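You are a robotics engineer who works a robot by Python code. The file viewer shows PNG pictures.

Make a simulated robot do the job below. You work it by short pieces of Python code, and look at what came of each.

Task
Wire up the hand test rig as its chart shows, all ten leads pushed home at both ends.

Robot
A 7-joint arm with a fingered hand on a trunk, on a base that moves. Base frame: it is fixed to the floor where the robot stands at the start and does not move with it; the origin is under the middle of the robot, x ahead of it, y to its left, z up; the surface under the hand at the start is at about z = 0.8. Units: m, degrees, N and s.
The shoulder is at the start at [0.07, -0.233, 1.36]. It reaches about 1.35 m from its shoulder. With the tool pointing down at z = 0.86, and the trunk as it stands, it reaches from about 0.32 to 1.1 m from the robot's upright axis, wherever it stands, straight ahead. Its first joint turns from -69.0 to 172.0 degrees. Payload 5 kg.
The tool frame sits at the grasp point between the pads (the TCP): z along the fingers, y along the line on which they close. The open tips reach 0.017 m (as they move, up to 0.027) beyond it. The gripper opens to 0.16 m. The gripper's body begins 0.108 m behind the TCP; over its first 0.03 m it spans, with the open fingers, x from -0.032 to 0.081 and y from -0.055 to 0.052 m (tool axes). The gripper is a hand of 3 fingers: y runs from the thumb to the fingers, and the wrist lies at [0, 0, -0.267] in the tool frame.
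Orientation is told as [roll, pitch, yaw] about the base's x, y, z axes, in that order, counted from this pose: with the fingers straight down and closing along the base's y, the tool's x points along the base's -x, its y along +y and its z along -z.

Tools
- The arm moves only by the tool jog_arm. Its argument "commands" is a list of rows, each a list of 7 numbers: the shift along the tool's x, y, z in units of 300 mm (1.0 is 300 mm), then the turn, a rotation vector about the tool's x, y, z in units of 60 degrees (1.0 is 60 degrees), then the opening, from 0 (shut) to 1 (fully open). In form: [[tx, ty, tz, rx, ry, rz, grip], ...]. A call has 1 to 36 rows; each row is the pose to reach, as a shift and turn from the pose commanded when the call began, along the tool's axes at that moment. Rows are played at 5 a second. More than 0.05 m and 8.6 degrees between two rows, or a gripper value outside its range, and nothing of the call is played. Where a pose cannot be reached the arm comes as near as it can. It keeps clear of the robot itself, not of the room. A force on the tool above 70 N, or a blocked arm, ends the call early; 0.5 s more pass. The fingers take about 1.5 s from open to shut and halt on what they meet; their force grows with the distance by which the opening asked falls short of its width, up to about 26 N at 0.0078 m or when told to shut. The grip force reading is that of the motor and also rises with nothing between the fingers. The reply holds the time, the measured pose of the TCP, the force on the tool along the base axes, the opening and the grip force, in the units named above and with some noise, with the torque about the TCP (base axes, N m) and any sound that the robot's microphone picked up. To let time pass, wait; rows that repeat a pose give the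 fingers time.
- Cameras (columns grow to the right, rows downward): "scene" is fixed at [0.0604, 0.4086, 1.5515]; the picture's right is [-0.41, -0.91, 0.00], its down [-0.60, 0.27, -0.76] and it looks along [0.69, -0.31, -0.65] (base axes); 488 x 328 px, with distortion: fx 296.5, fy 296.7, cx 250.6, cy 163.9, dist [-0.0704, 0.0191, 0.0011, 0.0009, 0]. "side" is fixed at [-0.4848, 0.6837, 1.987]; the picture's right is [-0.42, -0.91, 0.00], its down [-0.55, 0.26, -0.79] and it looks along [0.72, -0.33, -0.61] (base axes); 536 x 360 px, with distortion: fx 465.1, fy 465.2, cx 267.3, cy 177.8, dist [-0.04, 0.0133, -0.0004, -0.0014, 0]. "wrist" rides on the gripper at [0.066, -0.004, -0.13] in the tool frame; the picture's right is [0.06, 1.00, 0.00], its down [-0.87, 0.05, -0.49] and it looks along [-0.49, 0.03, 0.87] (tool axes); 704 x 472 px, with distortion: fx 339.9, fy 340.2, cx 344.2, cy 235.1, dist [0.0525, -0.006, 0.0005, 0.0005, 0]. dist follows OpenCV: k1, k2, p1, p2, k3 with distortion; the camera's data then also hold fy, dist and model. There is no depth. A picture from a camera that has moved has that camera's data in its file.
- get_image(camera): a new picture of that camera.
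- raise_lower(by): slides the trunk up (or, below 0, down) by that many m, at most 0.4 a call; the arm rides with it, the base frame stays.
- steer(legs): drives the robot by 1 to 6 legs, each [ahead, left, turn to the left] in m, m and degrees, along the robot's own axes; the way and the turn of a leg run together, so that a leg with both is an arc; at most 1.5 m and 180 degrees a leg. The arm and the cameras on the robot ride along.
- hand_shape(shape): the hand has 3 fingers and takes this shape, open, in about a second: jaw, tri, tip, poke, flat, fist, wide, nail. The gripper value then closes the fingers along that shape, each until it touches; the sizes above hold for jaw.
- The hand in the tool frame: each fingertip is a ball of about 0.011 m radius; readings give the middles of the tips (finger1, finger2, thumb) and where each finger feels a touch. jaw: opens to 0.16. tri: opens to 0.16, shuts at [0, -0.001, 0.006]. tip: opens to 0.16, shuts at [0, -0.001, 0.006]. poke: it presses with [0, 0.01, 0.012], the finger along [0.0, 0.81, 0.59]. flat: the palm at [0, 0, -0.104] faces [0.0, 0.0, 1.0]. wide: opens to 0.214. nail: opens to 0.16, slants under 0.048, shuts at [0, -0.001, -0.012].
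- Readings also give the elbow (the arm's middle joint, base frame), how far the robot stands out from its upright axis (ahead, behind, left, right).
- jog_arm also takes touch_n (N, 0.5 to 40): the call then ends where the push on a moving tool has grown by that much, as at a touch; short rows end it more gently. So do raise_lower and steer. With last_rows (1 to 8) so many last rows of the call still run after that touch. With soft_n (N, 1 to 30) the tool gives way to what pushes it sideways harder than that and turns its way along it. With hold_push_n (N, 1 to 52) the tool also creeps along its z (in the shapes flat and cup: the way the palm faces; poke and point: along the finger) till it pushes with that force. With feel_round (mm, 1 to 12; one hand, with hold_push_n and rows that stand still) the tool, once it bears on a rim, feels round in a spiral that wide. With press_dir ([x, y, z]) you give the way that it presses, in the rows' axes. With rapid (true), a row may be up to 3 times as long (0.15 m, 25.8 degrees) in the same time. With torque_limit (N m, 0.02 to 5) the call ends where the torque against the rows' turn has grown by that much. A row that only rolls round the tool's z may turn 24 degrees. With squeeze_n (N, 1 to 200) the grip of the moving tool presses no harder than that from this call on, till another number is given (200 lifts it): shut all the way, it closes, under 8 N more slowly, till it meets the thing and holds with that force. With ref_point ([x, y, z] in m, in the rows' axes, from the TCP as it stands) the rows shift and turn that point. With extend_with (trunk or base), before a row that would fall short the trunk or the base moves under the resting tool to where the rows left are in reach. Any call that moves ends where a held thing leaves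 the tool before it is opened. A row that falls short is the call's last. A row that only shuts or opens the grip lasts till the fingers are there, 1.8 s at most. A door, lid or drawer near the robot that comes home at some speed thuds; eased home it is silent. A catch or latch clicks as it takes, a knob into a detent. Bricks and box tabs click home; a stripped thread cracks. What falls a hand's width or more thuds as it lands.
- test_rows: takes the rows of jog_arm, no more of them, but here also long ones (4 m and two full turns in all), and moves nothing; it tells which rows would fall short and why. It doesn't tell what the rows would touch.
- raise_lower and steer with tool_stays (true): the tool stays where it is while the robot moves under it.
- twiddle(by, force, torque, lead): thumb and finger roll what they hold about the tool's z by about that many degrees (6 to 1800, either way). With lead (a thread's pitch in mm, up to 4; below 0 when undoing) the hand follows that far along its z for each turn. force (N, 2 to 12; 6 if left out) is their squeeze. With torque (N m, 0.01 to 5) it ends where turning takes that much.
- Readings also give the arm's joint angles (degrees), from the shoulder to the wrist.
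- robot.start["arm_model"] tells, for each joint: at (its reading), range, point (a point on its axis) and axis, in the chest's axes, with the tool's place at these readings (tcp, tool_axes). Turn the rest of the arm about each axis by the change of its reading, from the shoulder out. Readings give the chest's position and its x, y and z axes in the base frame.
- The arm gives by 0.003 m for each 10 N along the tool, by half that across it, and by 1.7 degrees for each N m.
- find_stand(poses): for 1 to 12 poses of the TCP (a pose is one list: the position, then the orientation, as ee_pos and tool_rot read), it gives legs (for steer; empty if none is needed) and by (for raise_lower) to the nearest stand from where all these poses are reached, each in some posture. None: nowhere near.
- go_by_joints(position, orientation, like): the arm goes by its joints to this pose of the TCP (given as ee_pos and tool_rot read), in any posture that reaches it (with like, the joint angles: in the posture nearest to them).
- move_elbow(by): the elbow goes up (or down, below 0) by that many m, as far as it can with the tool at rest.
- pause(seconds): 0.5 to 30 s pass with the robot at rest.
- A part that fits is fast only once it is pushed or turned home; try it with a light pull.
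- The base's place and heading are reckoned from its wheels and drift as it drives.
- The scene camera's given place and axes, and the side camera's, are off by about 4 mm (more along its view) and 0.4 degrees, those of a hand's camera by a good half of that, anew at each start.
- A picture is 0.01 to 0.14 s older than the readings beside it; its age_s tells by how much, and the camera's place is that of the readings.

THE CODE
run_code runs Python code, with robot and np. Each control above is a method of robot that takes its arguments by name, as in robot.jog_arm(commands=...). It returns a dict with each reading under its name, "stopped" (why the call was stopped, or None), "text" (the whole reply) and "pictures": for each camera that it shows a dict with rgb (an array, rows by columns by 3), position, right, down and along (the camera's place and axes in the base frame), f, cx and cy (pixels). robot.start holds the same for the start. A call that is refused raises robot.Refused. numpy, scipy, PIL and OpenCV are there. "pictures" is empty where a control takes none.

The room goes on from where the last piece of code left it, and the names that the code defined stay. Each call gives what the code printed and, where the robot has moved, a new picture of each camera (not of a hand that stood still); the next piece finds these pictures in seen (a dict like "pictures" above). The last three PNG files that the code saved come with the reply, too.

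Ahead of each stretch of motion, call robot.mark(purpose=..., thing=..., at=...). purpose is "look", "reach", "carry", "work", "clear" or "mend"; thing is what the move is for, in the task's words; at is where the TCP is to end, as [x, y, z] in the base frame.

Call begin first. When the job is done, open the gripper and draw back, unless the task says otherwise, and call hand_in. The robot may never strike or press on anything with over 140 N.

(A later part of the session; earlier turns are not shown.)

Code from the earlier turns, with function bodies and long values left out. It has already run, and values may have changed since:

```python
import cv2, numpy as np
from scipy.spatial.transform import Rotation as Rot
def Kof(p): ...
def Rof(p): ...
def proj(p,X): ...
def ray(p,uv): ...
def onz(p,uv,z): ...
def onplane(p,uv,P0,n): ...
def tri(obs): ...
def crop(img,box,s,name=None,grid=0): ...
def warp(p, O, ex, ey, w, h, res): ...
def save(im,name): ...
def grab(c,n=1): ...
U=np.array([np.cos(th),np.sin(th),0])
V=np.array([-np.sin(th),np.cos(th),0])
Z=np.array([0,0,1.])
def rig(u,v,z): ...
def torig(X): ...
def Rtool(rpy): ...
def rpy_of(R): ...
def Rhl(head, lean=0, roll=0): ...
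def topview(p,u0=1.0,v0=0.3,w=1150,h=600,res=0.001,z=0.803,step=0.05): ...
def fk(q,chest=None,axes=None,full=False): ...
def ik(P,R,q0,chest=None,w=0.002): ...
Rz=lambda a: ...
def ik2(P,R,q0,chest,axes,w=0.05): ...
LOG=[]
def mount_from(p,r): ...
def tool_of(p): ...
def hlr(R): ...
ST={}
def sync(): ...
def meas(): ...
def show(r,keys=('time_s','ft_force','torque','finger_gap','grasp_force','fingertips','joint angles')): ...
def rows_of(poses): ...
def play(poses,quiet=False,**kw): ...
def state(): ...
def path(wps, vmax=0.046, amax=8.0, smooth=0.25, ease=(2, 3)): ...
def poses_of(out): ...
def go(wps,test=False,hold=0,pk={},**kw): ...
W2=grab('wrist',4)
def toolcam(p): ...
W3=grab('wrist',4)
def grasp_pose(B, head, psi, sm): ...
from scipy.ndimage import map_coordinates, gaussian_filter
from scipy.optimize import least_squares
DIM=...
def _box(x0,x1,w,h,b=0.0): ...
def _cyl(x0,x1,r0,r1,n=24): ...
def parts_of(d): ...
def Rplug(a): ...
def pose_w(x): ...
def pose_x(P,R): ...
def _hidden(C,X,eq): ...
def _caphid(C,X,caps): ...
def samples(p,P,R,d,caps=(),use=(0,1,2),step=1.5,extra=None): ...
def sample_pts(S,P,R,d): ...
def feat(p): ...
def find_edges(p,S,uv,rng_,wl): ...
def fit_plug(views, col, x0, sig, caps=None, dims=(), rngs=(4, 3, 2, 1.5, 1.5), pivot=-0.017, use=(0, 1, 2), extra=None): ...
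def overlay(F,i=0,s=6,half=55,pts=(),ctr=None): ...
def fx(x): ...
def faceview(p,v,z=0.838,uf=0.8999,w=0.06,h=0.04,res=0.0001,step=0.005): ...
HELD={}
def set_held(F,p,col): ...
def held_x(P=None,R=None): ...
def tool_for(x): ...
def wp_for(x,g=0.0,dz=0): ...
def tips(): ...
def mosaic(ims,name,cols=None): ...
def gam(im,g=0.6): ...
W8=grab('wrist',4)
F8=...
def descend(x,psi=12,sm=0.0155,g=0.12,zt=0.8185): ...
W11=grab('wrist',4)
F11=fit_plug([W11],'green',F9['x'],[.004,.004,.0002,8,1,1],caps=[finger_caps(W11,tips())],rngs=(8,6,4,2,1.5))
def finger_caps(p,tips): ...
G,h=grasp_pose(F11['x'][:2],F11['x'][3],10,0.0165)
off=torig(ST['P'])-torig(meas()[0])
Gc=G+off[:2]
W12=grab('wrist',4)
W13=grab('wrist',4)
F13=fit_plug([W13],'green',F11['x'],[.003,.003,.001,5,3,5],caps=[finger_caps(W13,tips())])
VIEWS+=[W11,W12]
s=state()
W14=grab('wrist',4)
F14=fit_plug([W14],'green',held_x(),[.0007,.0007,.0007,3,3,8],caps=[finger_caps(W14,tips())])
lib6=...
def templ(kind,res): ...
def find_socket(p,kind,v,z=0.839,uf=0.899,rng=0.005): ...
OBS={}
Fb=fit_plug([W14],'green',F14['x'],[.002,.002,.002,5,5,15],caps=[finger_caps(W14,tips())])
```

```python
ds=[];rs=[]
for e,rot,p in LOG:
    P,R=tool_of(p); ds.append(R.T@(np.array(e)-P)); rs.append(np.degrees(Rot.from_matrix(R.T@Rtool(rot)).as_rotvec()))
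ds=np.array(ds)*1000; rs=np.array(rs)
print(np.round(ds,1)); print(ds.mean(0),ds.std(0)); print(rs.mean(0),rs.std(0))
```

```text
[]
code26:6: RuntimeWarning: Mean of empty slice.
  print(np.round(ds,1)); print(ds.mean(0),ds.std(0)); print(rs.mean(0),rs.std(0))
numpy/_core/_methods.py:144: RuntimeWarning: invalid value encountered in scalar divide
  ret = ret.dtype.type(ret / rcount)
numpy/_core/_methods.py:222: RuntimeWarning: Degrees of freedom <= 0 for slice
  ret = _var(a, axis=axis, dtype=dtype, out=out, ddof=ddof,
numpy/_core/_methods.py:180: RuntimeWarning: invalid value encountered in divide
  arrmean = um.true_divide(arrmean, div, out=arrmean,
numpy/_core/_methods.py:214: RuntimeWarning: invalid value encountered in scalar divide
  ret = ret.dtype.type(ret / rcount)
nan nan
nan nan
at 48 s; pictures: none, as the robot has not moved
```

```python
lib7=r'''
def show(r,keys=('time_s','ft_force','finger_gap','grasp_force','joint angles')):
    std=('time_s','ee_pos','tool_rot','ft_force','torque','finger_gap','grasp_force','shape','fingertips','joint angles','elbow','trunk travel','robot x','stands out','chest ','joints allow','stopped in')
    P,R=meas(); LOG.append((r['ee_pos'],r['tool_rot'],P,R,ST['P'].copy(),ST['R'].copy()))
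    print('cam',np.round(torig(P),4),'ee',np.round(torig(r['ee_pos']),4),'cmd',np.round(torig(ST['P']),4),'hlr',hlr(R).round(1).tolist(),'|',(r['stopped'] or '')[:70])
    print('   t=%s F(rig)=%s gap=%s grip=%s'%(r['time_s'],np.round(torig(r['ft_force']),1),r['finger_gap'],r['grasp_force']),' '.join('> '+l for l in r['text'].split('\n') if not l.startswith(std)))
'''
open('lib7.py','w').write(lib7); exec(lib7); LOG.clear()
set_held(F14,W14,'green')
r=go([wp_for([0.856,-0.7295,0.839,2,0,0]),wp_for([0.881,-0.7289,0.839,0,0,0])],pk=dict(vmax=0.015,amax=4,ease=(1,2)))
W15=grab('wrist',6)
F15=fit_plug([W15],'green',held_x(),[.0005,.0005,.0004,3,3,8],caps=[finger_caps(W15,tips())]); print(fx(held_x()),fx(F15['x']),F15['err'],F15['n'])
print(find_socket(W15,'frame',-0.729))
mosaic([overlay(F15),np.vstack([faceview(W15,-0.729,z=0.85,uf=0.899,h=0.066)])],'a.png')
```

```text
cam [ 0.8565 -0.7278  0.8311] ee [ 0.8579 -0.7282  0.8309] cmd [ 0.8571 -0.7291  0.8308] hlr [9.5, -0.9, -1.9] | 
   t=51.8 F(rig)=[-0.1  0.  -0.7] gap=0.0095 grip=4.9 > touch: [[0.015, 0.0052, -0.0081], [-0.0141, 0.0051, -0.0116], [-0.0019, -0.0075, -0.0126]]
[0.8804, -0.7275, 0.8392, 0.3, -0.2, 0.2] [0.8805, -0.7278, 0.8398, -0.0, 1.3, -2.7] 0.08325073097150935 97
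(array([320.03448481, 309.37681066]), 0.8578416705131531, array([ 0.899 , -0.7288,  0.8411]))
at 52 s; pictures: scene, wrist, side, a.png
```

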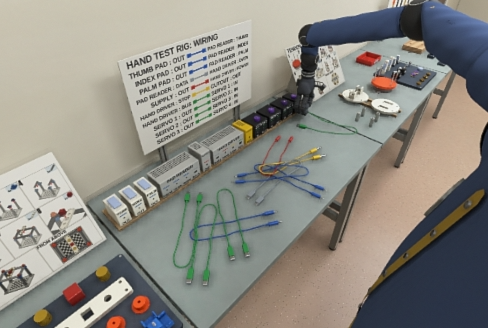

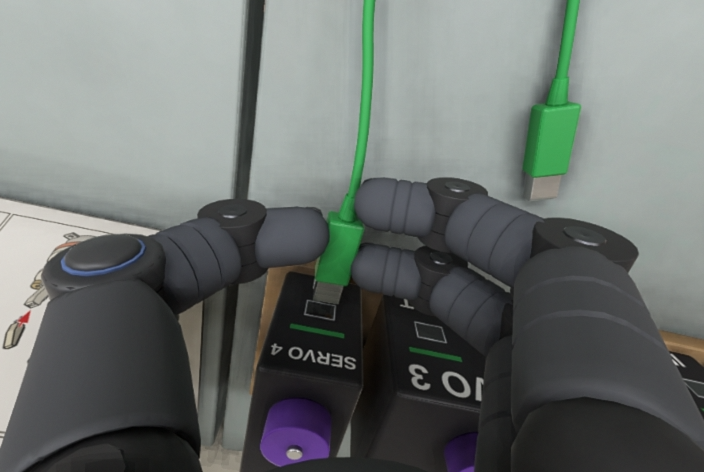

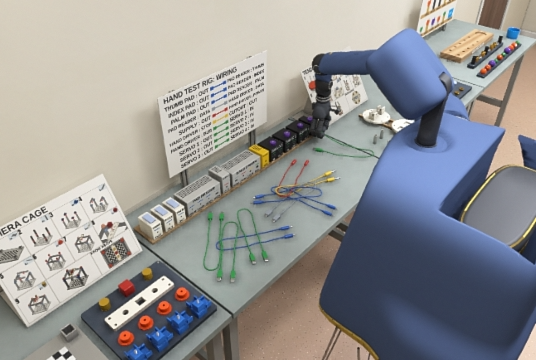

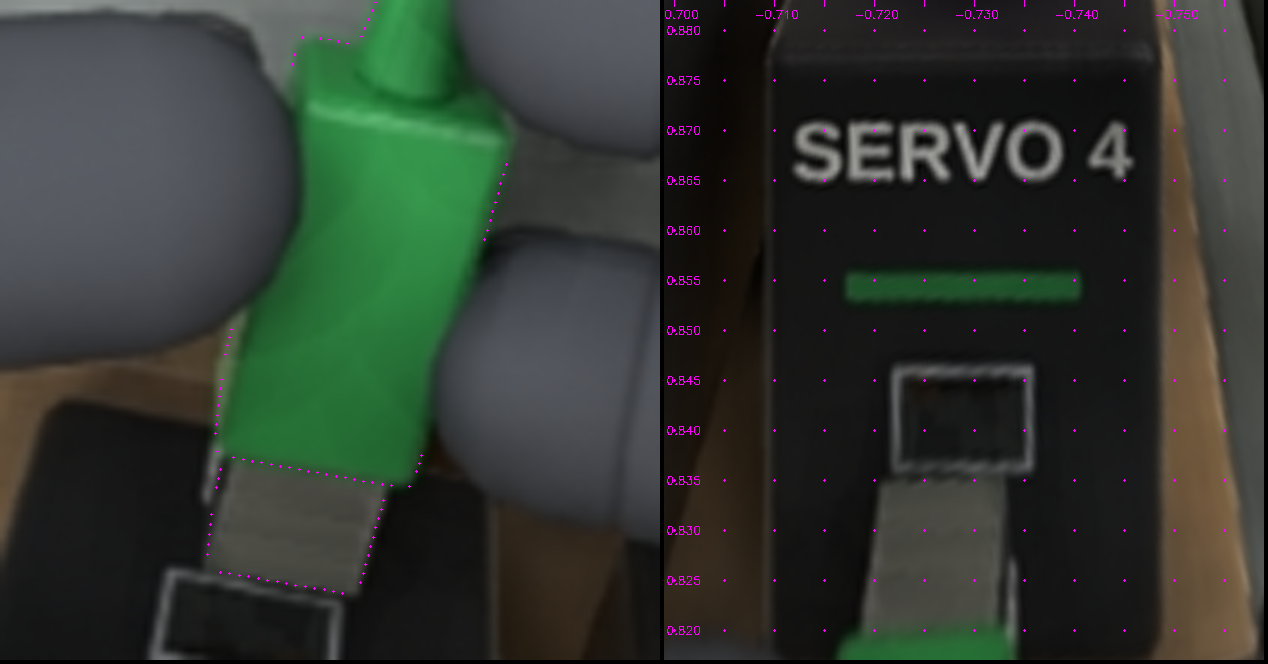

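```python
for p in (W2,W3,W8,W11,W12,W14,W15):
    a=find_socket(p,'frame',-0.729,z=0.84); b=find_socket(p,'frame',-0.6757,z=0.84); c=find_socket(p,'frame',-0.634,z=0.84)
    C=torig(p['position']); k=0.054/(b[2][1]-a[2][1]); X=C+(a[2]-C)*k
    print(np.round([a[1],b[1],c[1]],2),round((b[2][1]-a[2][1])*1000,2),round((c[2][1]-b[2][1])*1000,2),np.round(X,4),round((b[2][2]-a[2][2])*1000,2))
mosaic([faceview(W15,-0.69,z=0.85,uf=0.9,h=0.066,w=0.13),faceview(W11,-0.69,z=0.85,uf=0.9,h=0.066,w=0.13)],'a.png',1)
```

```text
[0.92 0.91 0.94] 53.2 41.6 [ 0.9026 -0.7294  0.8368] -0.3
[0.95 0.93 0.94] 53.4 41.5 [ 0.9015 -0.7291  0.8373] -0.2
[0.93 0.94 0.23] 53.0 42.0 [ 0.9018 -0.7295  0.8384] -0.3
[0.94 0.93 0.9 ] 53.1 41.5 [ 0.9015 -0.7285  0.8366] -0.3
[0.93 0.91 0.31] 52.8 41.1 [ 0.9023 -0.729   0.8377] -0.2
[0.93 0.93 0.93] 53.3 41.4 [ 0.9009 -0.7278  0.8376] -0.3
[0.86 0.89 0.14] 52.8 37.4 [ 0.9014 -0.7286  0.8383] -0.2
at 52 s; pictures: a.png
```

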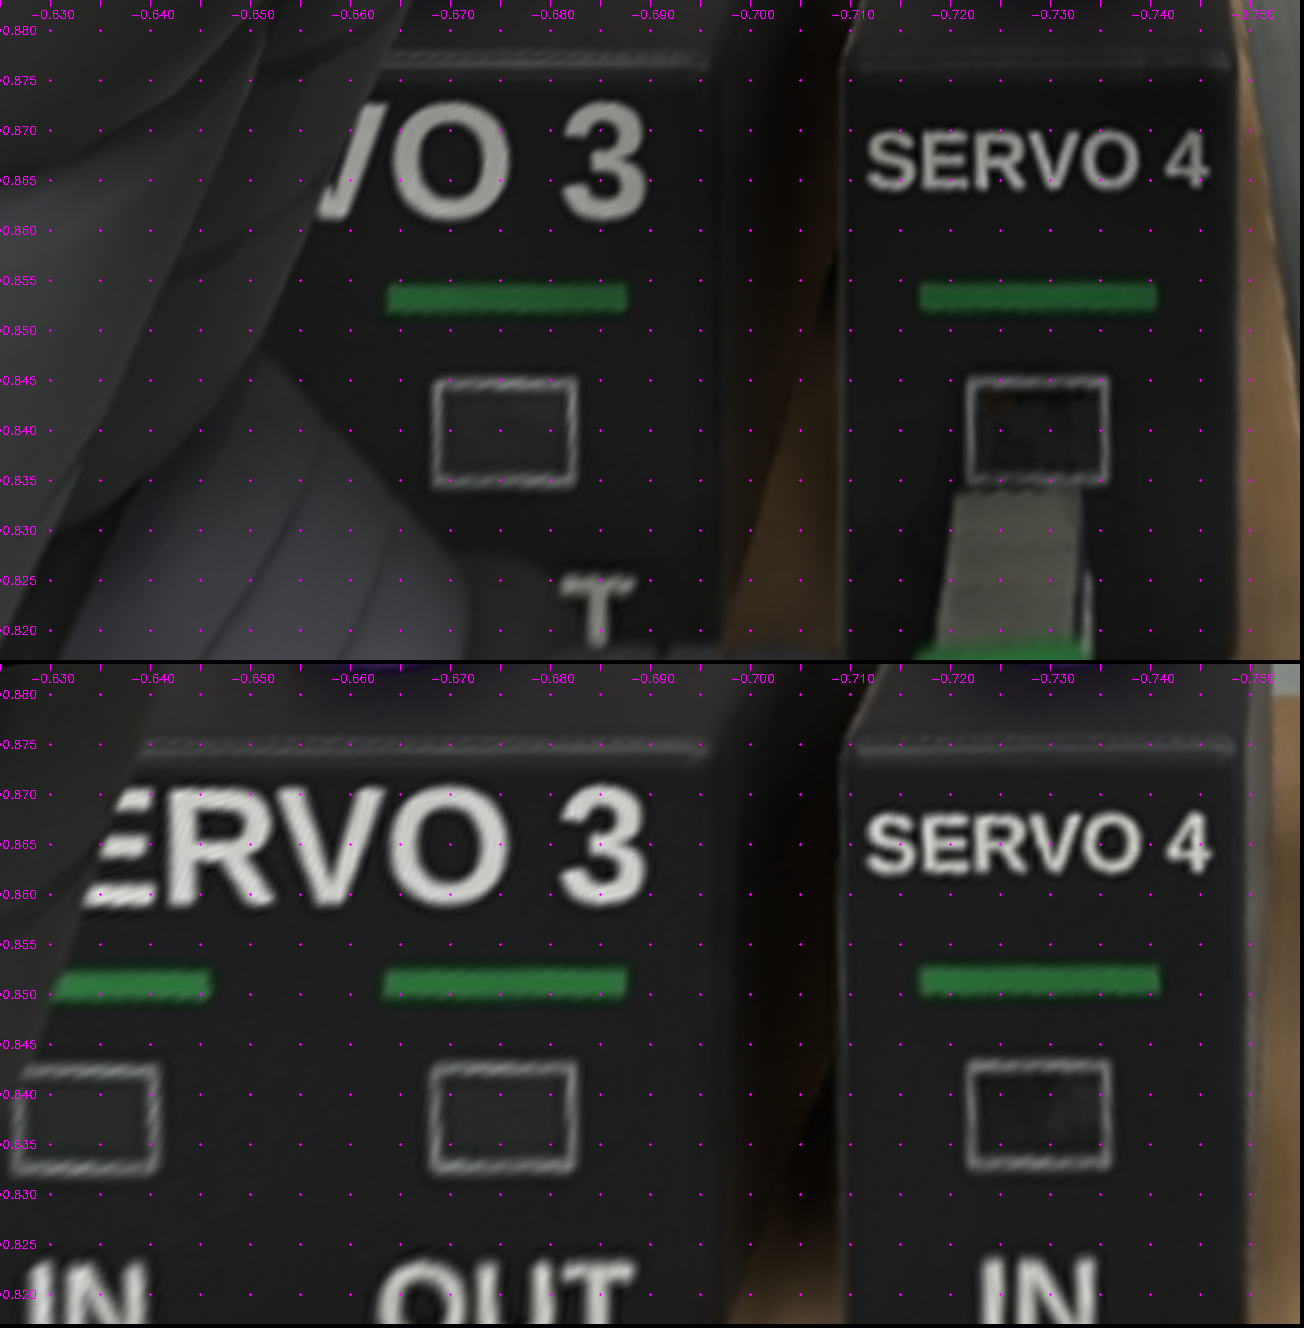

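```python
def aim(F,p,S,u_front,frac=1.0,rollfrac=0.5,pitch=0,roll=0):
    # commanded tool pose that puts the plug's body front at u_front on the socket's axis (S in the frame of picture p)
    Pm,Rm=tool_of(p); x=F['x']
    Pd,Rd=pose_w([u_front,S[1],S[2],0,pitch,roll+(x[5]-roll)*(1-rollfrac)])
    D=Rd@F['R'].T; Pn=Pd+D@(Pm-F['P'])
    return ST['P']+(Pn-Pm),D@ST['R']
S=np.array([0.9014,-0.7286,0.8383])
ps=[aim(F15,W15,S,u)+(0.0,) for u in (0.8825,0.885,0.888,0.891,0.894,0.897,0.900,0.903)]
robot.mark(purpose='work',thing='green lead, plug into SERVO 4 IN',at=list(ps[-2][0]))
r=play(ps,touch_n=3)
W16=grab('wrist',6)
set_held(F15,W15,'green')
F16=fit_plug([W16],'green',held_x(),[.001,.0007,.0007,3,3,5],caps=[finger_caps(W16,tips())],extra=lambda X:X@U<0.899); print(fx(held_x()),fx(F16['x']),F16['err'],F16['n'])
mosaic([overlay(F16),np.vstack([faceview(W16,-0.729,z=0.85,uf=0.9017,h=0.066)])],'a.png')
```

```text
cam [ 0.8663 -0.7303  0.8303] ee [ 0.8672 -0.729   0.8304] cmd [ 0.8663 -0.7303  0.8303] hlr [9.6, -1.6, -0.8] | stopped in row 6: the force on the tool changed by as much as was aske
   t=53.4 F(rig)=[-0.9 -0.4 -0.1] gap=0.0091 grip=5.2 > touch: [[0.0113, 0.007, -0.0071], [-0.0144, 0.0054, -0.0126], [-0.002, -0.0072, -0.013]]
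[0.8905, -0.7303, 0.8386, 0.0, 0.4, -1.7] [0.8886, -0.7294, 0.839, 2.0, 2.1, -0.0] 0.14496942510383856 83
at 53 s; pictures: scene, wrist, side, a.png
```

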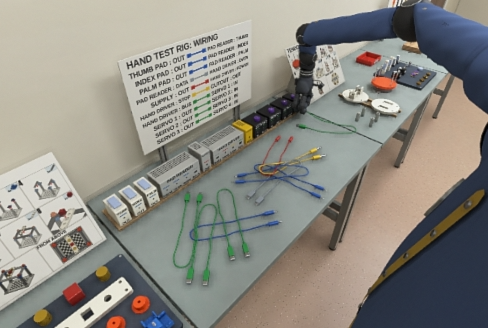

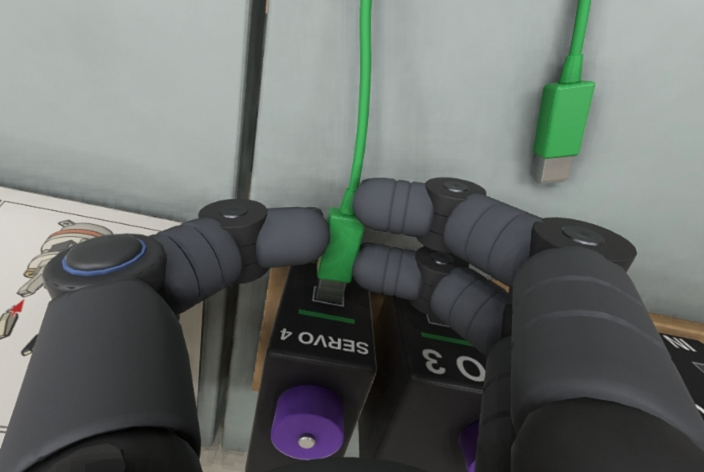

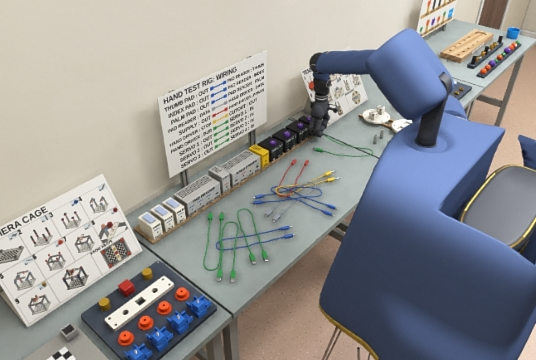

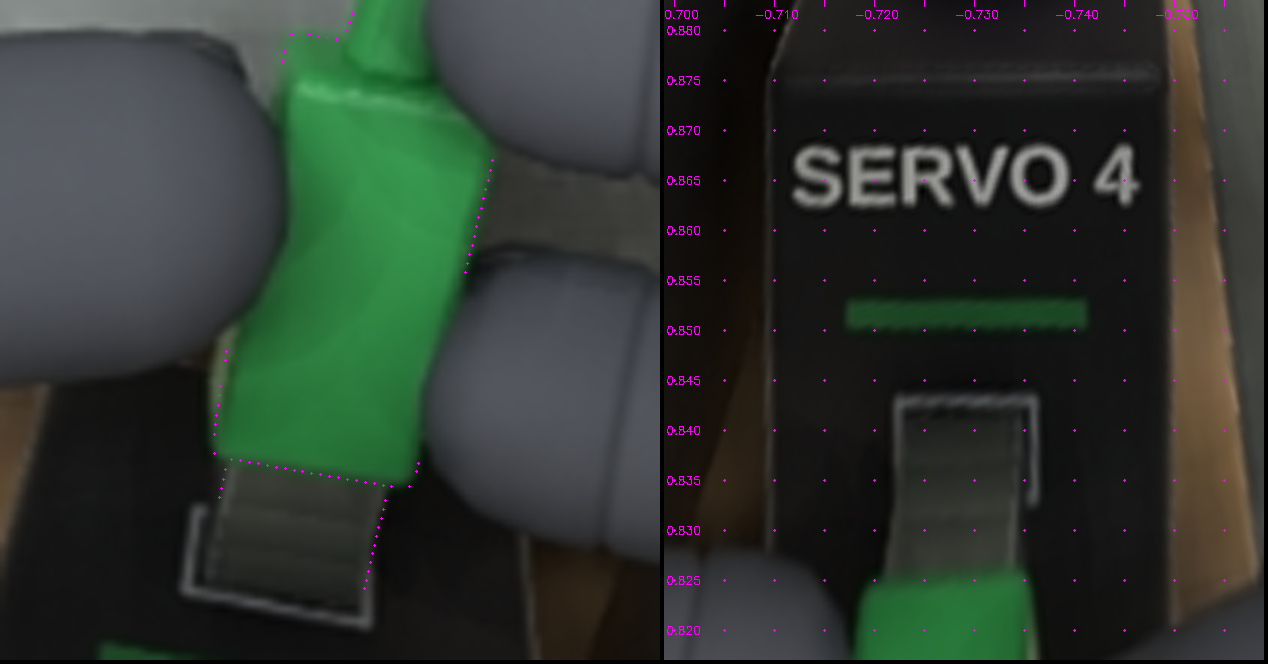

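```python
W16=grab('wrist',12)
print(find_socket(W16,'frame',-0.729,uf=0.9017))
mosaic([crop(gam(W16['rgb'],0.5),(305,270,355,320),14,None,5),gam(faceview(W16,-0.729,z=0.836,uf=0.9017,h=0.028,w=0.028,res=0.00004,step=0.002),0.5)],'a.png')
```

```text
(array([328.15177686, 295.51996713]), 0.6513230800628662, array([ 0.9017, -0.7292,  0.8379]))
at 53 s; pictures: a.png
```

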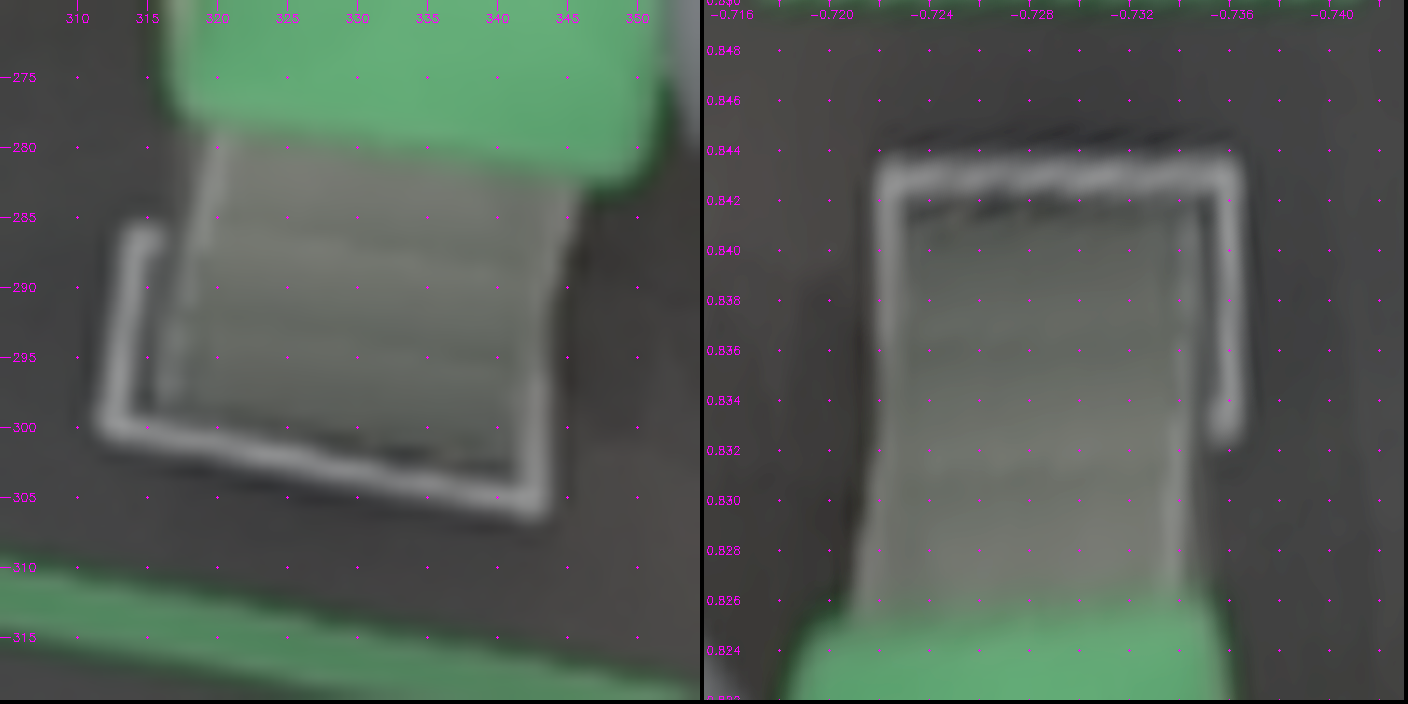

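```python
Pn=ST['P']-0.0004*V
pd=(ST['R'].T@U).tolist()
r=play([(Pn,ST['R'],0.0)]*4,squeeze_n=12,hold_push_n=14,feel_round=2,press_dir=pd)
print(r['text'])
W17=grab('wrist',6)
mosaic([crop(gam(W17['rgb'],0.7),(270,170,410,330),4,None,20),gam(faceview(W17,-0.729,z=0.845,uf=0.9017,h=0.064),0.7)],'a.png')
```

```text
cam [ 0.8655 -0.7308  0.8291] ee [ 0.8668 -0.7295  0.8279] cmd [ 0.8655 -0.7308  0.8291] hlr [9.5, -1.8, -0.7] | 
   t=70.4 F(rig)=[-0.4 -0.1 -0.2] gap=0.0064 grip=10.4 > mean force: [-3.89, -1.45, 0.08] > touch: [[0.0096, 0.0055, -0.0043], [-0.0138, 0.0063, -0.0115], [-0.0035, -0.0078, -0.0092]] > the tool went since the first touch: [-0.0008, 0.0003, -0.0008]
time_s: 70.4
ee_pos: [1.0864, -0.3215, 0.8279]
tool_rot: [-0.5, 1.7, 33.1]
ft_force: [-0.3, -0.2, -0.2]
mean force: [-3.89, -1.45, 0.08]
torque: [0.04, 0.01, 0.04]
finger_gap: 0.0064
grasp_force: 10.4
shape: nail
fingertips: [[0.0154, 0.012, -0.0112], [-0.0162, 0.0142, -0.0113], [0.0, -0.0164, -0.0131]]
touch: [[0.0096, 0.0055, -0.0043], [-0.0138, 0.0063, -0.0115], [-0.0035, -0.0078, -0.0092]]
joint angles: [89.8, 54.7, -115.1, 53.7, -70.5, 13.4, -7.9]
elbow: [0.6882, -0.389, 1.3333]
joints allow a turn about the tool's z of: [190.0, -170.0]
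the tool went since the first touch: [-0.0008, 0.0003, -0.0008]
trunk travel left (down, up): [-0.739, 0.201]
robot x, y, heading: [0.0291, 0.0524, 23.8]
stands out: [0.874, 0.28, 0.28, 0.853]
chest position: [0.0381, 0.0465, 1.3481]
chest axes: [[0.9148, 0.4038, -0.0045], [-0.4038, 0.9148, 0.0062], [0.0067, -0.0038, 1.0]]
at 70 s; pictures: scene, wrist, side, a.png
```

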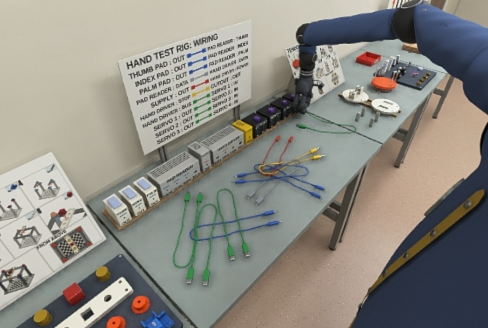

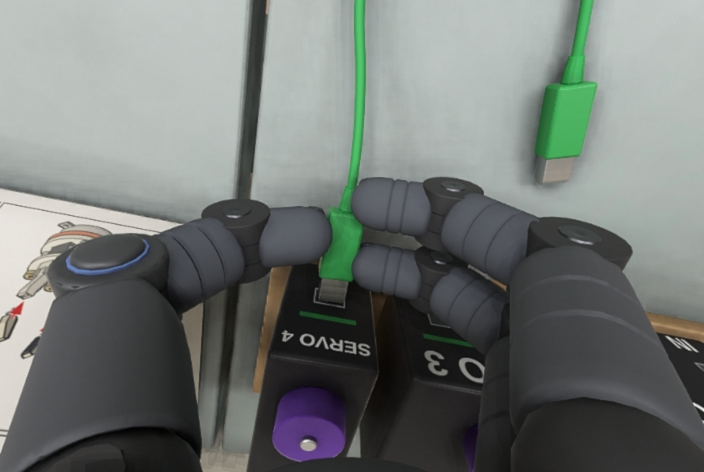

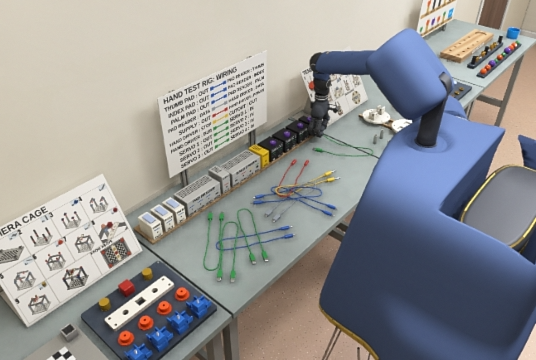

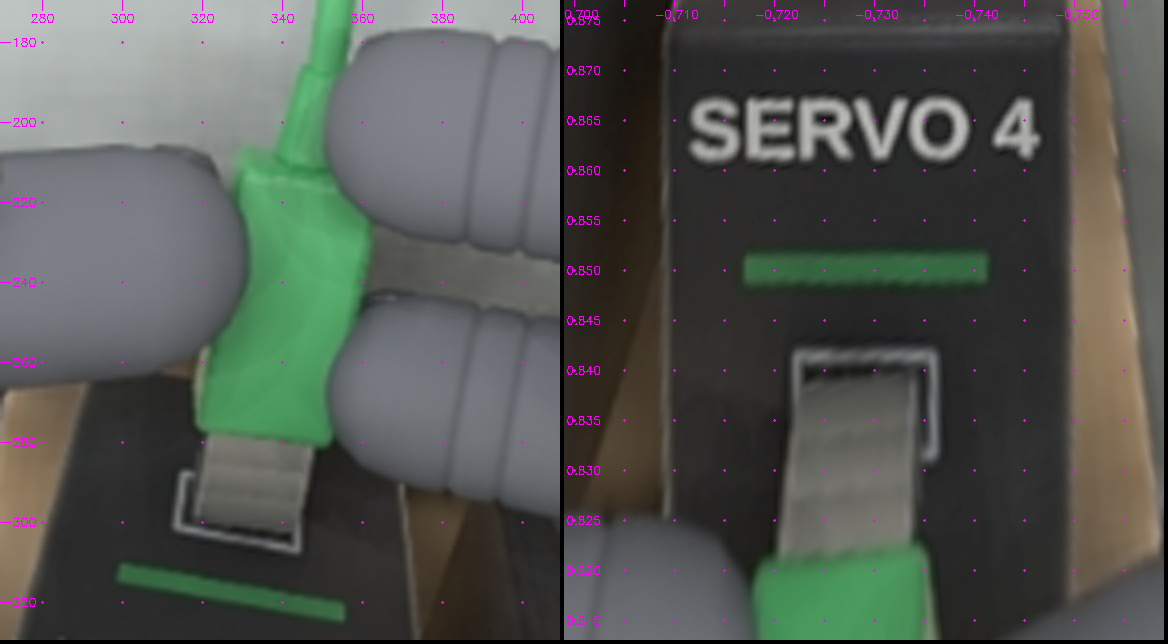

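```python
W17=grab('wrist',12)
for p0,r0 in((0,0),(6,8),(10,10),(-5,8)):
    x=held_x(); x[0]-=0.002; x[4]=p0; x[5]=r0; x[3]=3
    F17=fit_plug([W17],'green',x,[.002,.002,.002,6,10,15],caps=[finger_caps(W17,tips())],rngs=(4,3,2,1.5,1.5,1.5)); print(fx(F17['x']),F17['err'],F17['n'], 'tip',np.round(torig(F17['P']+F17['R'][:,0]*0.011),4))
print(find_socket(W17,'frame',-0.729,uf=0.9017))
sc=grab('scene',8); sd=grab('side',8)
mosaic([overlay(F17),crop(gam(sc['rgb'],0.8),(275,85,325,135),13)],'a.png')
```

```text
[0.8862, -0.7295, 0.8413, 2.6, 17.3, 2.0] 0.16836143204669382 105 tip [ 0.8967 -0.729   0.8445]
[0.8866, -0.7297, 0.8407, 2.3, 18.0, -0.6] 0.12266426544650291 108 tip [ 0.897  -0.7292  0.8441]
[0.8864, -0.7296, 0.841, 2.5, 17.9, 1.5] 0.18087862742419766 101 tip [ 0.8969 -0.7291  0.8444]
[0.8872, -0.7293, 0.8386, 3.2, 9.3, 0.8] 0.11354921322451572 100 tip [ 0.898  -0.7287  0.8404]
(array([329.05622932, 297.10594889]), 0.45175647735595703, array([ 0.9017, -0.7292,  0.8365]))
at 70 s; pictures: a.png
```

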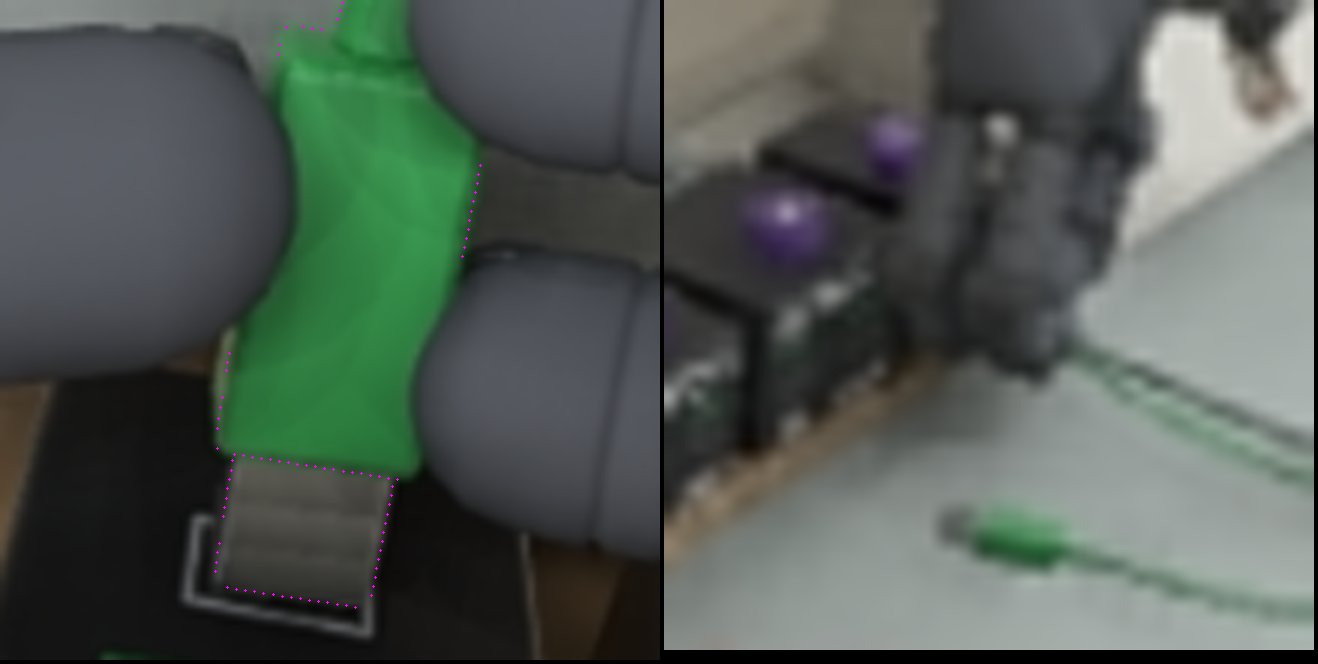

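```python
for W,x0 in((W13,F13['x']),(W14,F14['x']),(W15,F15['x']),(W16,F16['x']),(W17,F17['x'])):
  for p0 in(0,12):
    x=x0.copy(); x[4]=p0; x[2]+=0.017*np.radians(p0-x0[4])
    F=fit_plug([W],'green',x,[.002,.002,.002,6,10,15],caps=[finger_caps(W,tips())],rngs=(3,2,1.5,1.5,1.5)); print(fx(F['x']),round(F['err'],2),F['n'], 'tip',np.round(torig(F['P']+F['R'][:,0]*0.011),4))
mosaic([crop(gam(W['rgb'],0.6),(305,180,370,320),6,None,10) for W in(W13,W15,W16,W17)],'a.png')
```

```text
[0.8401, -0.7325, 0.806, 8.1, -0.1, 1.0] 0.09 91 tip [ 0.851  -0.7309  0.806 ]
[0.8401, -0.7325, 0.806, 8.1, 0.1, 1.3] 0.08 91 tip [ 0.851  -0.7309  0.806 ]
[0.8398, -0.7313, 0.83, 8.0, 1.2, 2.0] 0.18 91 tip [ 0.8507 -0.7298  0.8302]
[0.8399, -0.7313, 0.8299, 7.9, 1.6, 1.9] 0.17 90 tip [ 0.8508 -0.7298  0.8302]
[0.8805, -0.7278, 0.8397, -0.1, 1.5, -3.4] 0.09 93 tip [ 0.8915 -0.7278  0.84  ]
[0.8808, -0.7278, 0.8405, -0.9, 9.8, -3.3] 0.13 99 tip [ 0.8917 -0.728   0.8423]
[0.8883, -0.7294, 0.8405, 1.4, 8.7, 0.8] 0.17 100 tip [ 0.8992 -0.7292  0.8421]
[0.8875, -0.7296, 0.8425, 0.8, 14.8, 1.8] 0.17 102 tip [ 0.8982 -0.7295  0.8453]
[0.8874, -0.7293, 0.8383, 3.2, 9.8, 0.5] 0.11 100 tip [ 0.8982 -0.7287  0.8402]
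[0.8865, -0.7297, 0.8409, 2.3, 18.1, -0.3] 0.13 107 tip [ 0.8969 -0.7292  0.8443]
at 70 s; pictures: a.png
```

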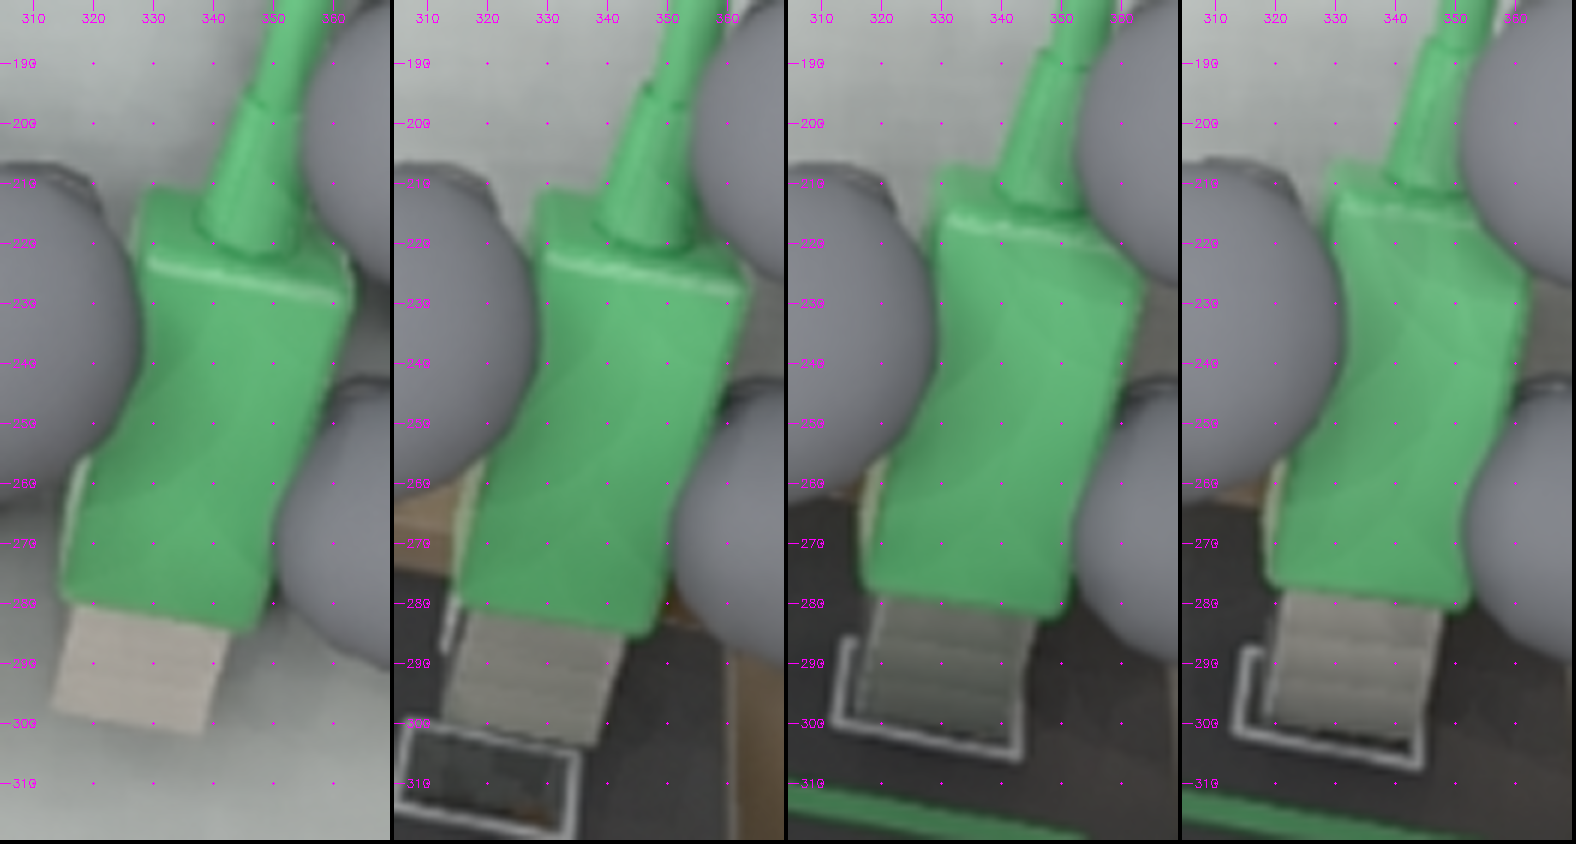

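```python
lib8=r'''
def crease_obs(p,P,R,d,caps,rg):
    if d['k']=='box':
        ys=np.linspace(-d['W']/2+0.0012,d['W']/2-0.0012,14); L=np.c_[np.full(14,-d['L']+d.get('cb',0.0003)),ys,np.full(14,d['H']/2-d.get('cb',0.0003))]
    else: return None
    X=L@R.T+P; C=np.array(p['position'])
    if (C-X[7])@R[:,0]>-0.002: return None
    ok=~_caphid(C,X,caps); 
    if ok.sum()<3: return None
    L=L[ok]; X=X[ok]; uv=proj(p,X); e=uv[-1]-uv[0]; n=np.array([e[1],-e[0]])/np.linalg.norm(e)
    ts=np.arange(-rg-2,rg+2.01,0.25); Q=uv[:,None]+ts[None,:,None]*n
    pr=map_coordinates(feat(p)[...,0],[Q[...,1],Q[...,0]],order=1)
    G=pr[:,7:-7]-0.5*(pr[:,14:]+pr[:,:-14]); tt=ts[7:-7]; k=np.argmax(G,1); mag=G[np.arange(len(G)),k]; off=np.zeros(len(G))
    for i in range(len(G)):
        a=max(0,k[i]-3); b=min(len(tt),k[i]+4); ww=np.maximum(G[i,a:b]-0.5*mag[i],0)+1e-9; off[i]=(ww@tt[a:b])/ww.sum()
    return L,uv+off[:,None]*n,n,np.clip(mag/3,0,1)*1.3
def fit_plug(views,col,x0,sig,caps=None,dims=(),rngs=(4,3,2,1.5,1.5),pivot=-0.017,use=(0,1,2),extra=None,y0=None,crease=True):
    d=dict(DIM[col]); x0=np.array(x0,float); sig=np.array(sig,float); wl=1.0 if col=='grey' else 0.25
    P0,Rr=pose_w(x0); c0=torig(P0+Rr[:,0]*pivot); sc=np.r_[[1e-3]*3,[1.]*3]
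    def unpack(y):
        a=x0[3:]+y[3:6]; R=Rplug(a); P=rig(*(c0+y[:3]*1e-3))-R[:,0]*pivot; dd=dict(d)
        for i,k in enumerate(dims): dd[k]=d[k]+y[6+i]*1e-3
        return P,R,dd
    y=np.zeros(6+len(dims))
    if y0 is not None: y[:6]=y0
    def gather(y,rg):
        P,R,dd=unpack(y); obs=[]; cr=[]
        for i,p in enumerate(views):
            cp=caps[i] if caps else ()
            S=samples(p,P,R,dd,cp,use,extra=extra)
            T,w=find_edges(p,S,proj(p,sample_pts(S,P,R,dd)),rg,wl); obs.append((p,S,T,w))
            c=crease_obs(p,P,R,dd,cp,max(rg,2)) if crease else None
            if c is not None: cr.append((p,)+c)
        return obs,cr
    def errs(y,obs,cr):
        P,R,dd=unpack(y); E=[];Wt=[]
        for p,S,T,w in obs: E.append(((proj(p,sample_pts(S,P,R,dd))-T)*S[:,4:6]).sum(1)); Wt.append(w)
        for p,L,T,n,w in cr:
            L=L.copy(); L[:,0]=-dd['L']+dd.get('cb',0.0003); L[:,2]=dd['H']/2-dd.get('cb',0.0003); E.append((proj(p,L@R.T+P)-T)@n); Wt.append(w)
        return np.concatenate(E),np.concatenate(Wt)
    for rg in rngs:
        obs,cr=gather(y,rg); c=max(0.4,rg*0.3)
        def f(y):
            e,w=errs(y,obs,cr)
            return np.r_[w*e/np.sqrt(np.sqrt(1+(e/c)**2))/(0.8*c/0.45),y[:6]*sc/sig,y[6:]/2.0]
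        y=least_squares(f,y,x_scale=1.0,max_nfev=12).x
    P,R,dd=unpack(y); o2,c2=gather(y,2.5); e,w=errs(y,o2,c2)
    return dict(x=np.r_[torig(P),x0[3:]+y[3:6]],P=P,R=R,d=dd,obs=obs,cr=cr,err=float(np.median(np.abs(e))),score=float(np.mean(w*np.exp(-(e/0.6)**2))),n=len(e),y=y)
def fit_held(p,x=None,sig=(.0015,.001,.001,5,10,10),starts=(0,6,12),extra=None,verbose=False,rolls=(0,)):
    x=held_x(*tool_of(p)) if x is None else x; Fs=[]
    for ro in rolls:
      for s in starts:
        F=fit_plug([p],HELD['col'],x,sig,caps=[finger_caps(p,tips())],y0=[0,0,0,0,s,ro],extra=extra,rngs=(4,3,2,2,1.5)); Fs.append(F)
        if verbose: print('   ',fx(F['x']),round(F['score'],2),F['n'])
    F=max(Fs,key=lambda F:F['score']); print('fit',fx(F['x']),'score %.2f n %d'%(F['score'],F['n']),'tip',np.round(torig(F['P']+F['R'][:,0]*F['d']['nL']),4)); return F
'''
open('lib8.py','w').write(lib8); exec(lib8)
DIM['green']['cb']=0.0003; DIM['green']['b']=0.0007
# dimensions from the near views of the lying plug, one pose per view
for W in (W12,W11,W8,W3):
    x={id(W12):F11['x'],id(W11):F11['x'],id(W8):F8['x'],id(W3):[0.7693,-0.719,0.807,-9.4,0,0]}[id(W)].copy(); x[2]=0.8068; x[4]=x[5]=0
    F=fit_plug([W],'green',x,[.002,.002,.00005,3,.05,.05],caps=[finger_caps(W,[[0,.023],[0,.023],[0,-.024]]) if W is W12 else ()],dims=('L','W','H','nL','nW','rL','r0','r1','cb'))
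    print(fx(F['x']),round(F['score'],2),{k:round(float(v)*1000,2) for k,v in F['d'].items() if k!='k'})
    if W is W12: Fd=F
mosaic([overlay(Fd)],'a.png')
```

```text
[0.8409, -0.732, 0.8068, 7.6, -0.0, 0.0] 0.88 {'L': 28.66, 'W': 14.04, 'H': 11.51, 'nL': 10.79, 'nW': 10.92, 'nH': 8.36, 'rL': 10.08, 'r0': 3.89, 'r1': 2.62, 'cb': 0.91, 'b': 0.7}
[0.8398, -0.7317, 0.8068, 7.5, -0.0, -0.0] 0.95 {'L': 28.43, 'W': 14.27, 'H': 11.67, 'nL': 10.97, 'nW': 11.28, 'nH': 8.36, 'rL': 10.03, 'r0': 3.85, 'r1': 2.51, 'cb': 0.48, 'b': 0.7}
[0.8398, -0.7326, 0.8068, 5.0, -0.0, -0.0] 0.94 {'L': 28.55, 'W': 14.59, 'H': 11.85, 'nL': 11.13, 'nW': 11.59, 'nH': 8.36, 'rL': 10.3, 'r0': 3.9, 'r1': 2.54, 'cb': 0.35, 'b': 0.7}
[0.7695, -0.719, 0.8068, -9.2, -0.0, -0.0] 0.96 {'L': 28.71, 'W': 14.3, 'H': 11.54, 'nL': 10.97, 'nW': 10.99, 'nH': 8.36, 'rL': 10.09, 'r0': 4.03, 'r1': 2.52, 'cb': 0.65, 'b': 0.7}
at 70 s; pictures: a.png
```

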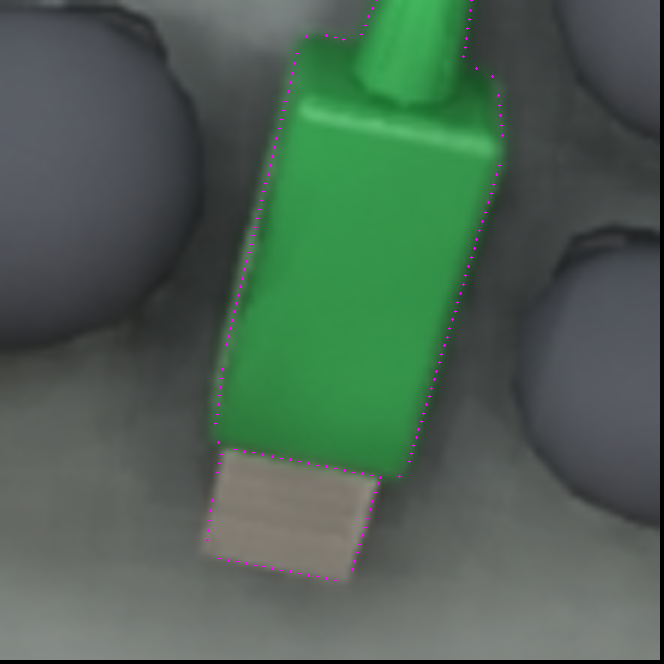

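```python
DIM['green']=dict(k='box',L=0.02866,W=0.01415,H=0.0115,nL=0.0108,nW=0.011,nH=0.0083,rL=0.0101,r0=0.0039,r1=0.0026,cb=0.00085,b=0.0007)
set_held(F13,W13,'green')
for W in(W13,W14,W15,W16,W17):
    F=fit_held(W,verbose=W is W17)
F17=F
mosaic([overlay(F17)],'a.png')
```

```text
fit [0.84, -0.7326, 0.8064, 8.0, -0.3, -1.3] score 0.92 n 101 tip [ 0.8507 -0.7311  0.8064]
fit [0.8397, -0.7314, 0.8304, 7.8, 1.1, -0.8] score 0.85 n 101 tip [ 0.8504 -0.73    0.8307]
fit [0.8805, -0.7278, 0.8401, -0.2, 2.4, -6.0] score 0.83 n 103 tip [ 0.8913 -0.7279  0.8405]
fit [0.8887, -0.7295, 0.8402, 1.5, 7.3, -1.3] score 0.71 n 103 tip [ 0.8994 -0.7292  0.8416]
    [0.8871, -0.7294, 0.8403, 3.0, 12.4, 0.2] 0.67 106
    [0.8871, -0.7294, 0.8403, 3.0, 12.4, 0.2] 0.67 106
    [0.8871, -0.7294, 0.8403, 3.0, 12.4, 0.2] 0.67 106
fit [0.8871, -0.7294, 0.8403, 3.0, 12.4, 0.2] score 0.67 n 106 tip [ 0.8976 -0.7289  0.8426]
at 70 s; pictures: a.png
```

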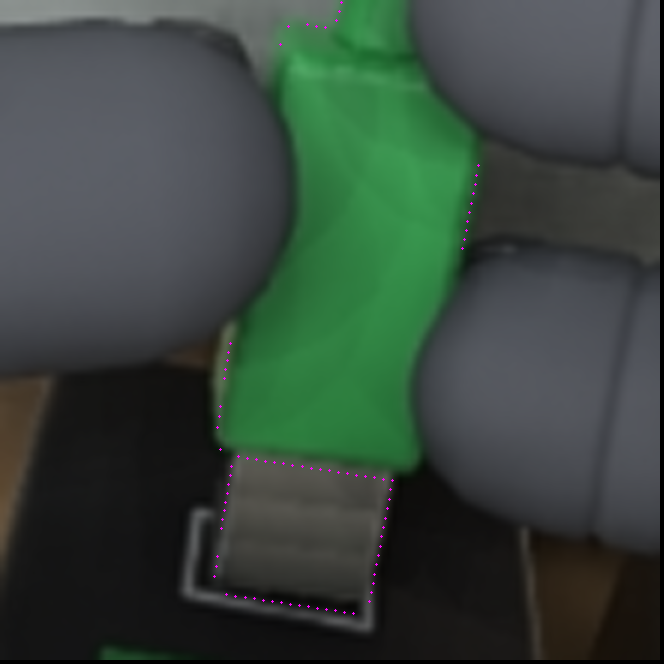

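```python
lib9=r'''
CDIR={'green':(-0.8,0.6),'blue':(0.25,-0.97),'red':(0.83,0.55),'yellow':(0.0,1.0),'grey':None}
CUR={'col':'green','nosepol':0}
def find_edges(p,S,uv,rng_,wl):
    F=feat(p); ts=np.arange(-rng_-0.5,rng_+0.51,0.25); N=S[:,4:6]
    Q=uv[:,None]+ts[None,:,None]*N[:,None]
    prof=np.stack([map_coordinates(F[...,c],[Q[...,1],Q[...,0]],order=1) for c in range(3)],-1)
    g=prof[:,:-4]-prof[:,4:]; tt=ts[2:-2]   # inside minus outside
    G=np.sqrt(g[...,0]**2+g[...,1]**2+g[...,2]**2); cd=CDIR[CUR['col']]; body=S[:,0]!=1
    if cd is not None: G[body]=np.maximum(g[body][...,1]*cd[0]+g[body][...,2]*cd[1],0)
    if CUR['nosepol']: G[~body]=np.maximum(g[~body][...,0]*CUR['nosepol'],0)
    k=np.argmax(G*np.exp(-0.5*(tt/(rng_*0.9))**2),1); off=np.zeros(len(S)); mag=G[np.arange(len(S)),k]
    for i in range(len(S)):
        a=max(0,k[i]-5); b=min(len(tt),k[i]+6); ww=np.maximum(G[i,a:b]-0.5*mag[i],0)+1e-9; off[i]=(ww@tt[a:b])/ww.sum()
    return uv+off[:,None]*N,np.clip(mag/np.where(body,5,3),0,1)
def fit_held(p,x=None,sig=(.0015,.001,.001,5,10,6),starts=(0,8),extra=None,verbose=False,rolls=(0,),nosepol=0):
    x=held_x(*tool_of(p)) if x is None else x; Fs=[]; CUR['col']=HELD['col']; CUR['nosepol']=nosepol
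    for ro in rolls:
      for s in starts:
        F=fit_plug([p],HELD['col'],x,sig,caps=[finger_caps(p,tips())],y0=[0,0,0,0,s,ro],extra=extra,rngs=(4,3,2,2,2),dims=('W','nW')); Fs.append(F)
        if verbose: print('   ',fx(F['x']),round(F['score'],2),F['n'])
    CUR['nosepol']=0
    F=max(Fs,key=lambda F:F['score']); print('fit',fx(F['x']),'score %.2f n %d'%(F['score'],F['n']),'W %.1f %.1f'%(F['d']['W']*1e3,F['d']['nW']*1e3),'tip',np.round(torig(F['P']+F['R'][:,0]*F['d']['nL']),4)); return F
'''
open('lib9.py','w').write(lib9); exec(lib9)
x=F11['x'].copy(); x[2]=0.8068; x[4]=x[5]=0
F=fit_plug([W12],'green',x,[.002,.002,.00005,3,.05,.05],caps=[finger_caps(W12,[[0,.023],[0,.023],[0,-.024]])],dims=('L','W','nL','nW','rL','r0','r1','cb'),rngs=(4,3,2,2,2))
print(fx(F['x']),round(F['score'],2),{k:round(float(v)*1000,2) for k,v in F['d'].items() if k!='k'}); DIM['green']=F['d']
for W,pol in((W13,0),(W14,0),(W15,0),(W16,1),(W17,1)):
    F=fit_held(W,nosepol=pol)
F17=F
mosaic([overlay(F17)],'a.png')
```

```text
[0.8409, -0.732, 0.8068, 7.6, -0.0, 0.0] 0.91 {'L': 28.66, 'W': 14.02, 'H': 11.5, 'nL': 10.82, 'nW': 10.95, 'nH': 8.3, 'rL': 10.09, 'r0': 3.86, 'r1': 2.63, 'cb': 0.93, 'b': 0.7}
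fit [0.84, -0.7325, 0.8064, 8.0, -0.2, -0.3] score 0.97 n 102 W 14.2 11.0 tip [ 0.8507 -0.731   0.8064]
fit [0.8396, -0.7314, 0.8306, 7.8, 1.2, -0.9] score 0.92 n 103 W 14.1 10.8 tip [ 0.8503 -0.73    0.8308]
fit [0.8805, -0.7278, 0.8401, -0.3, 2.5, -5.0] score 0.84 n 104 W 14.1 11.2 tip [ 0.8913 -0.7279  0.8405]
fit [0.8888, -0.7294, 0.841, 1.5, 9.9, 1.0] score 0.58 n 106 W 14.5 11.4 tip [ 0.8995 -0.7291  0.8429]
fit [0.8872, -0.7293, 0.8388, 3.1, 9.6, -0.4] score 0.86 n 105 W 14.2 11.1 tip [ 0.8979 -0.7288  0.8406]
at 70 s; pictures: a.png
```

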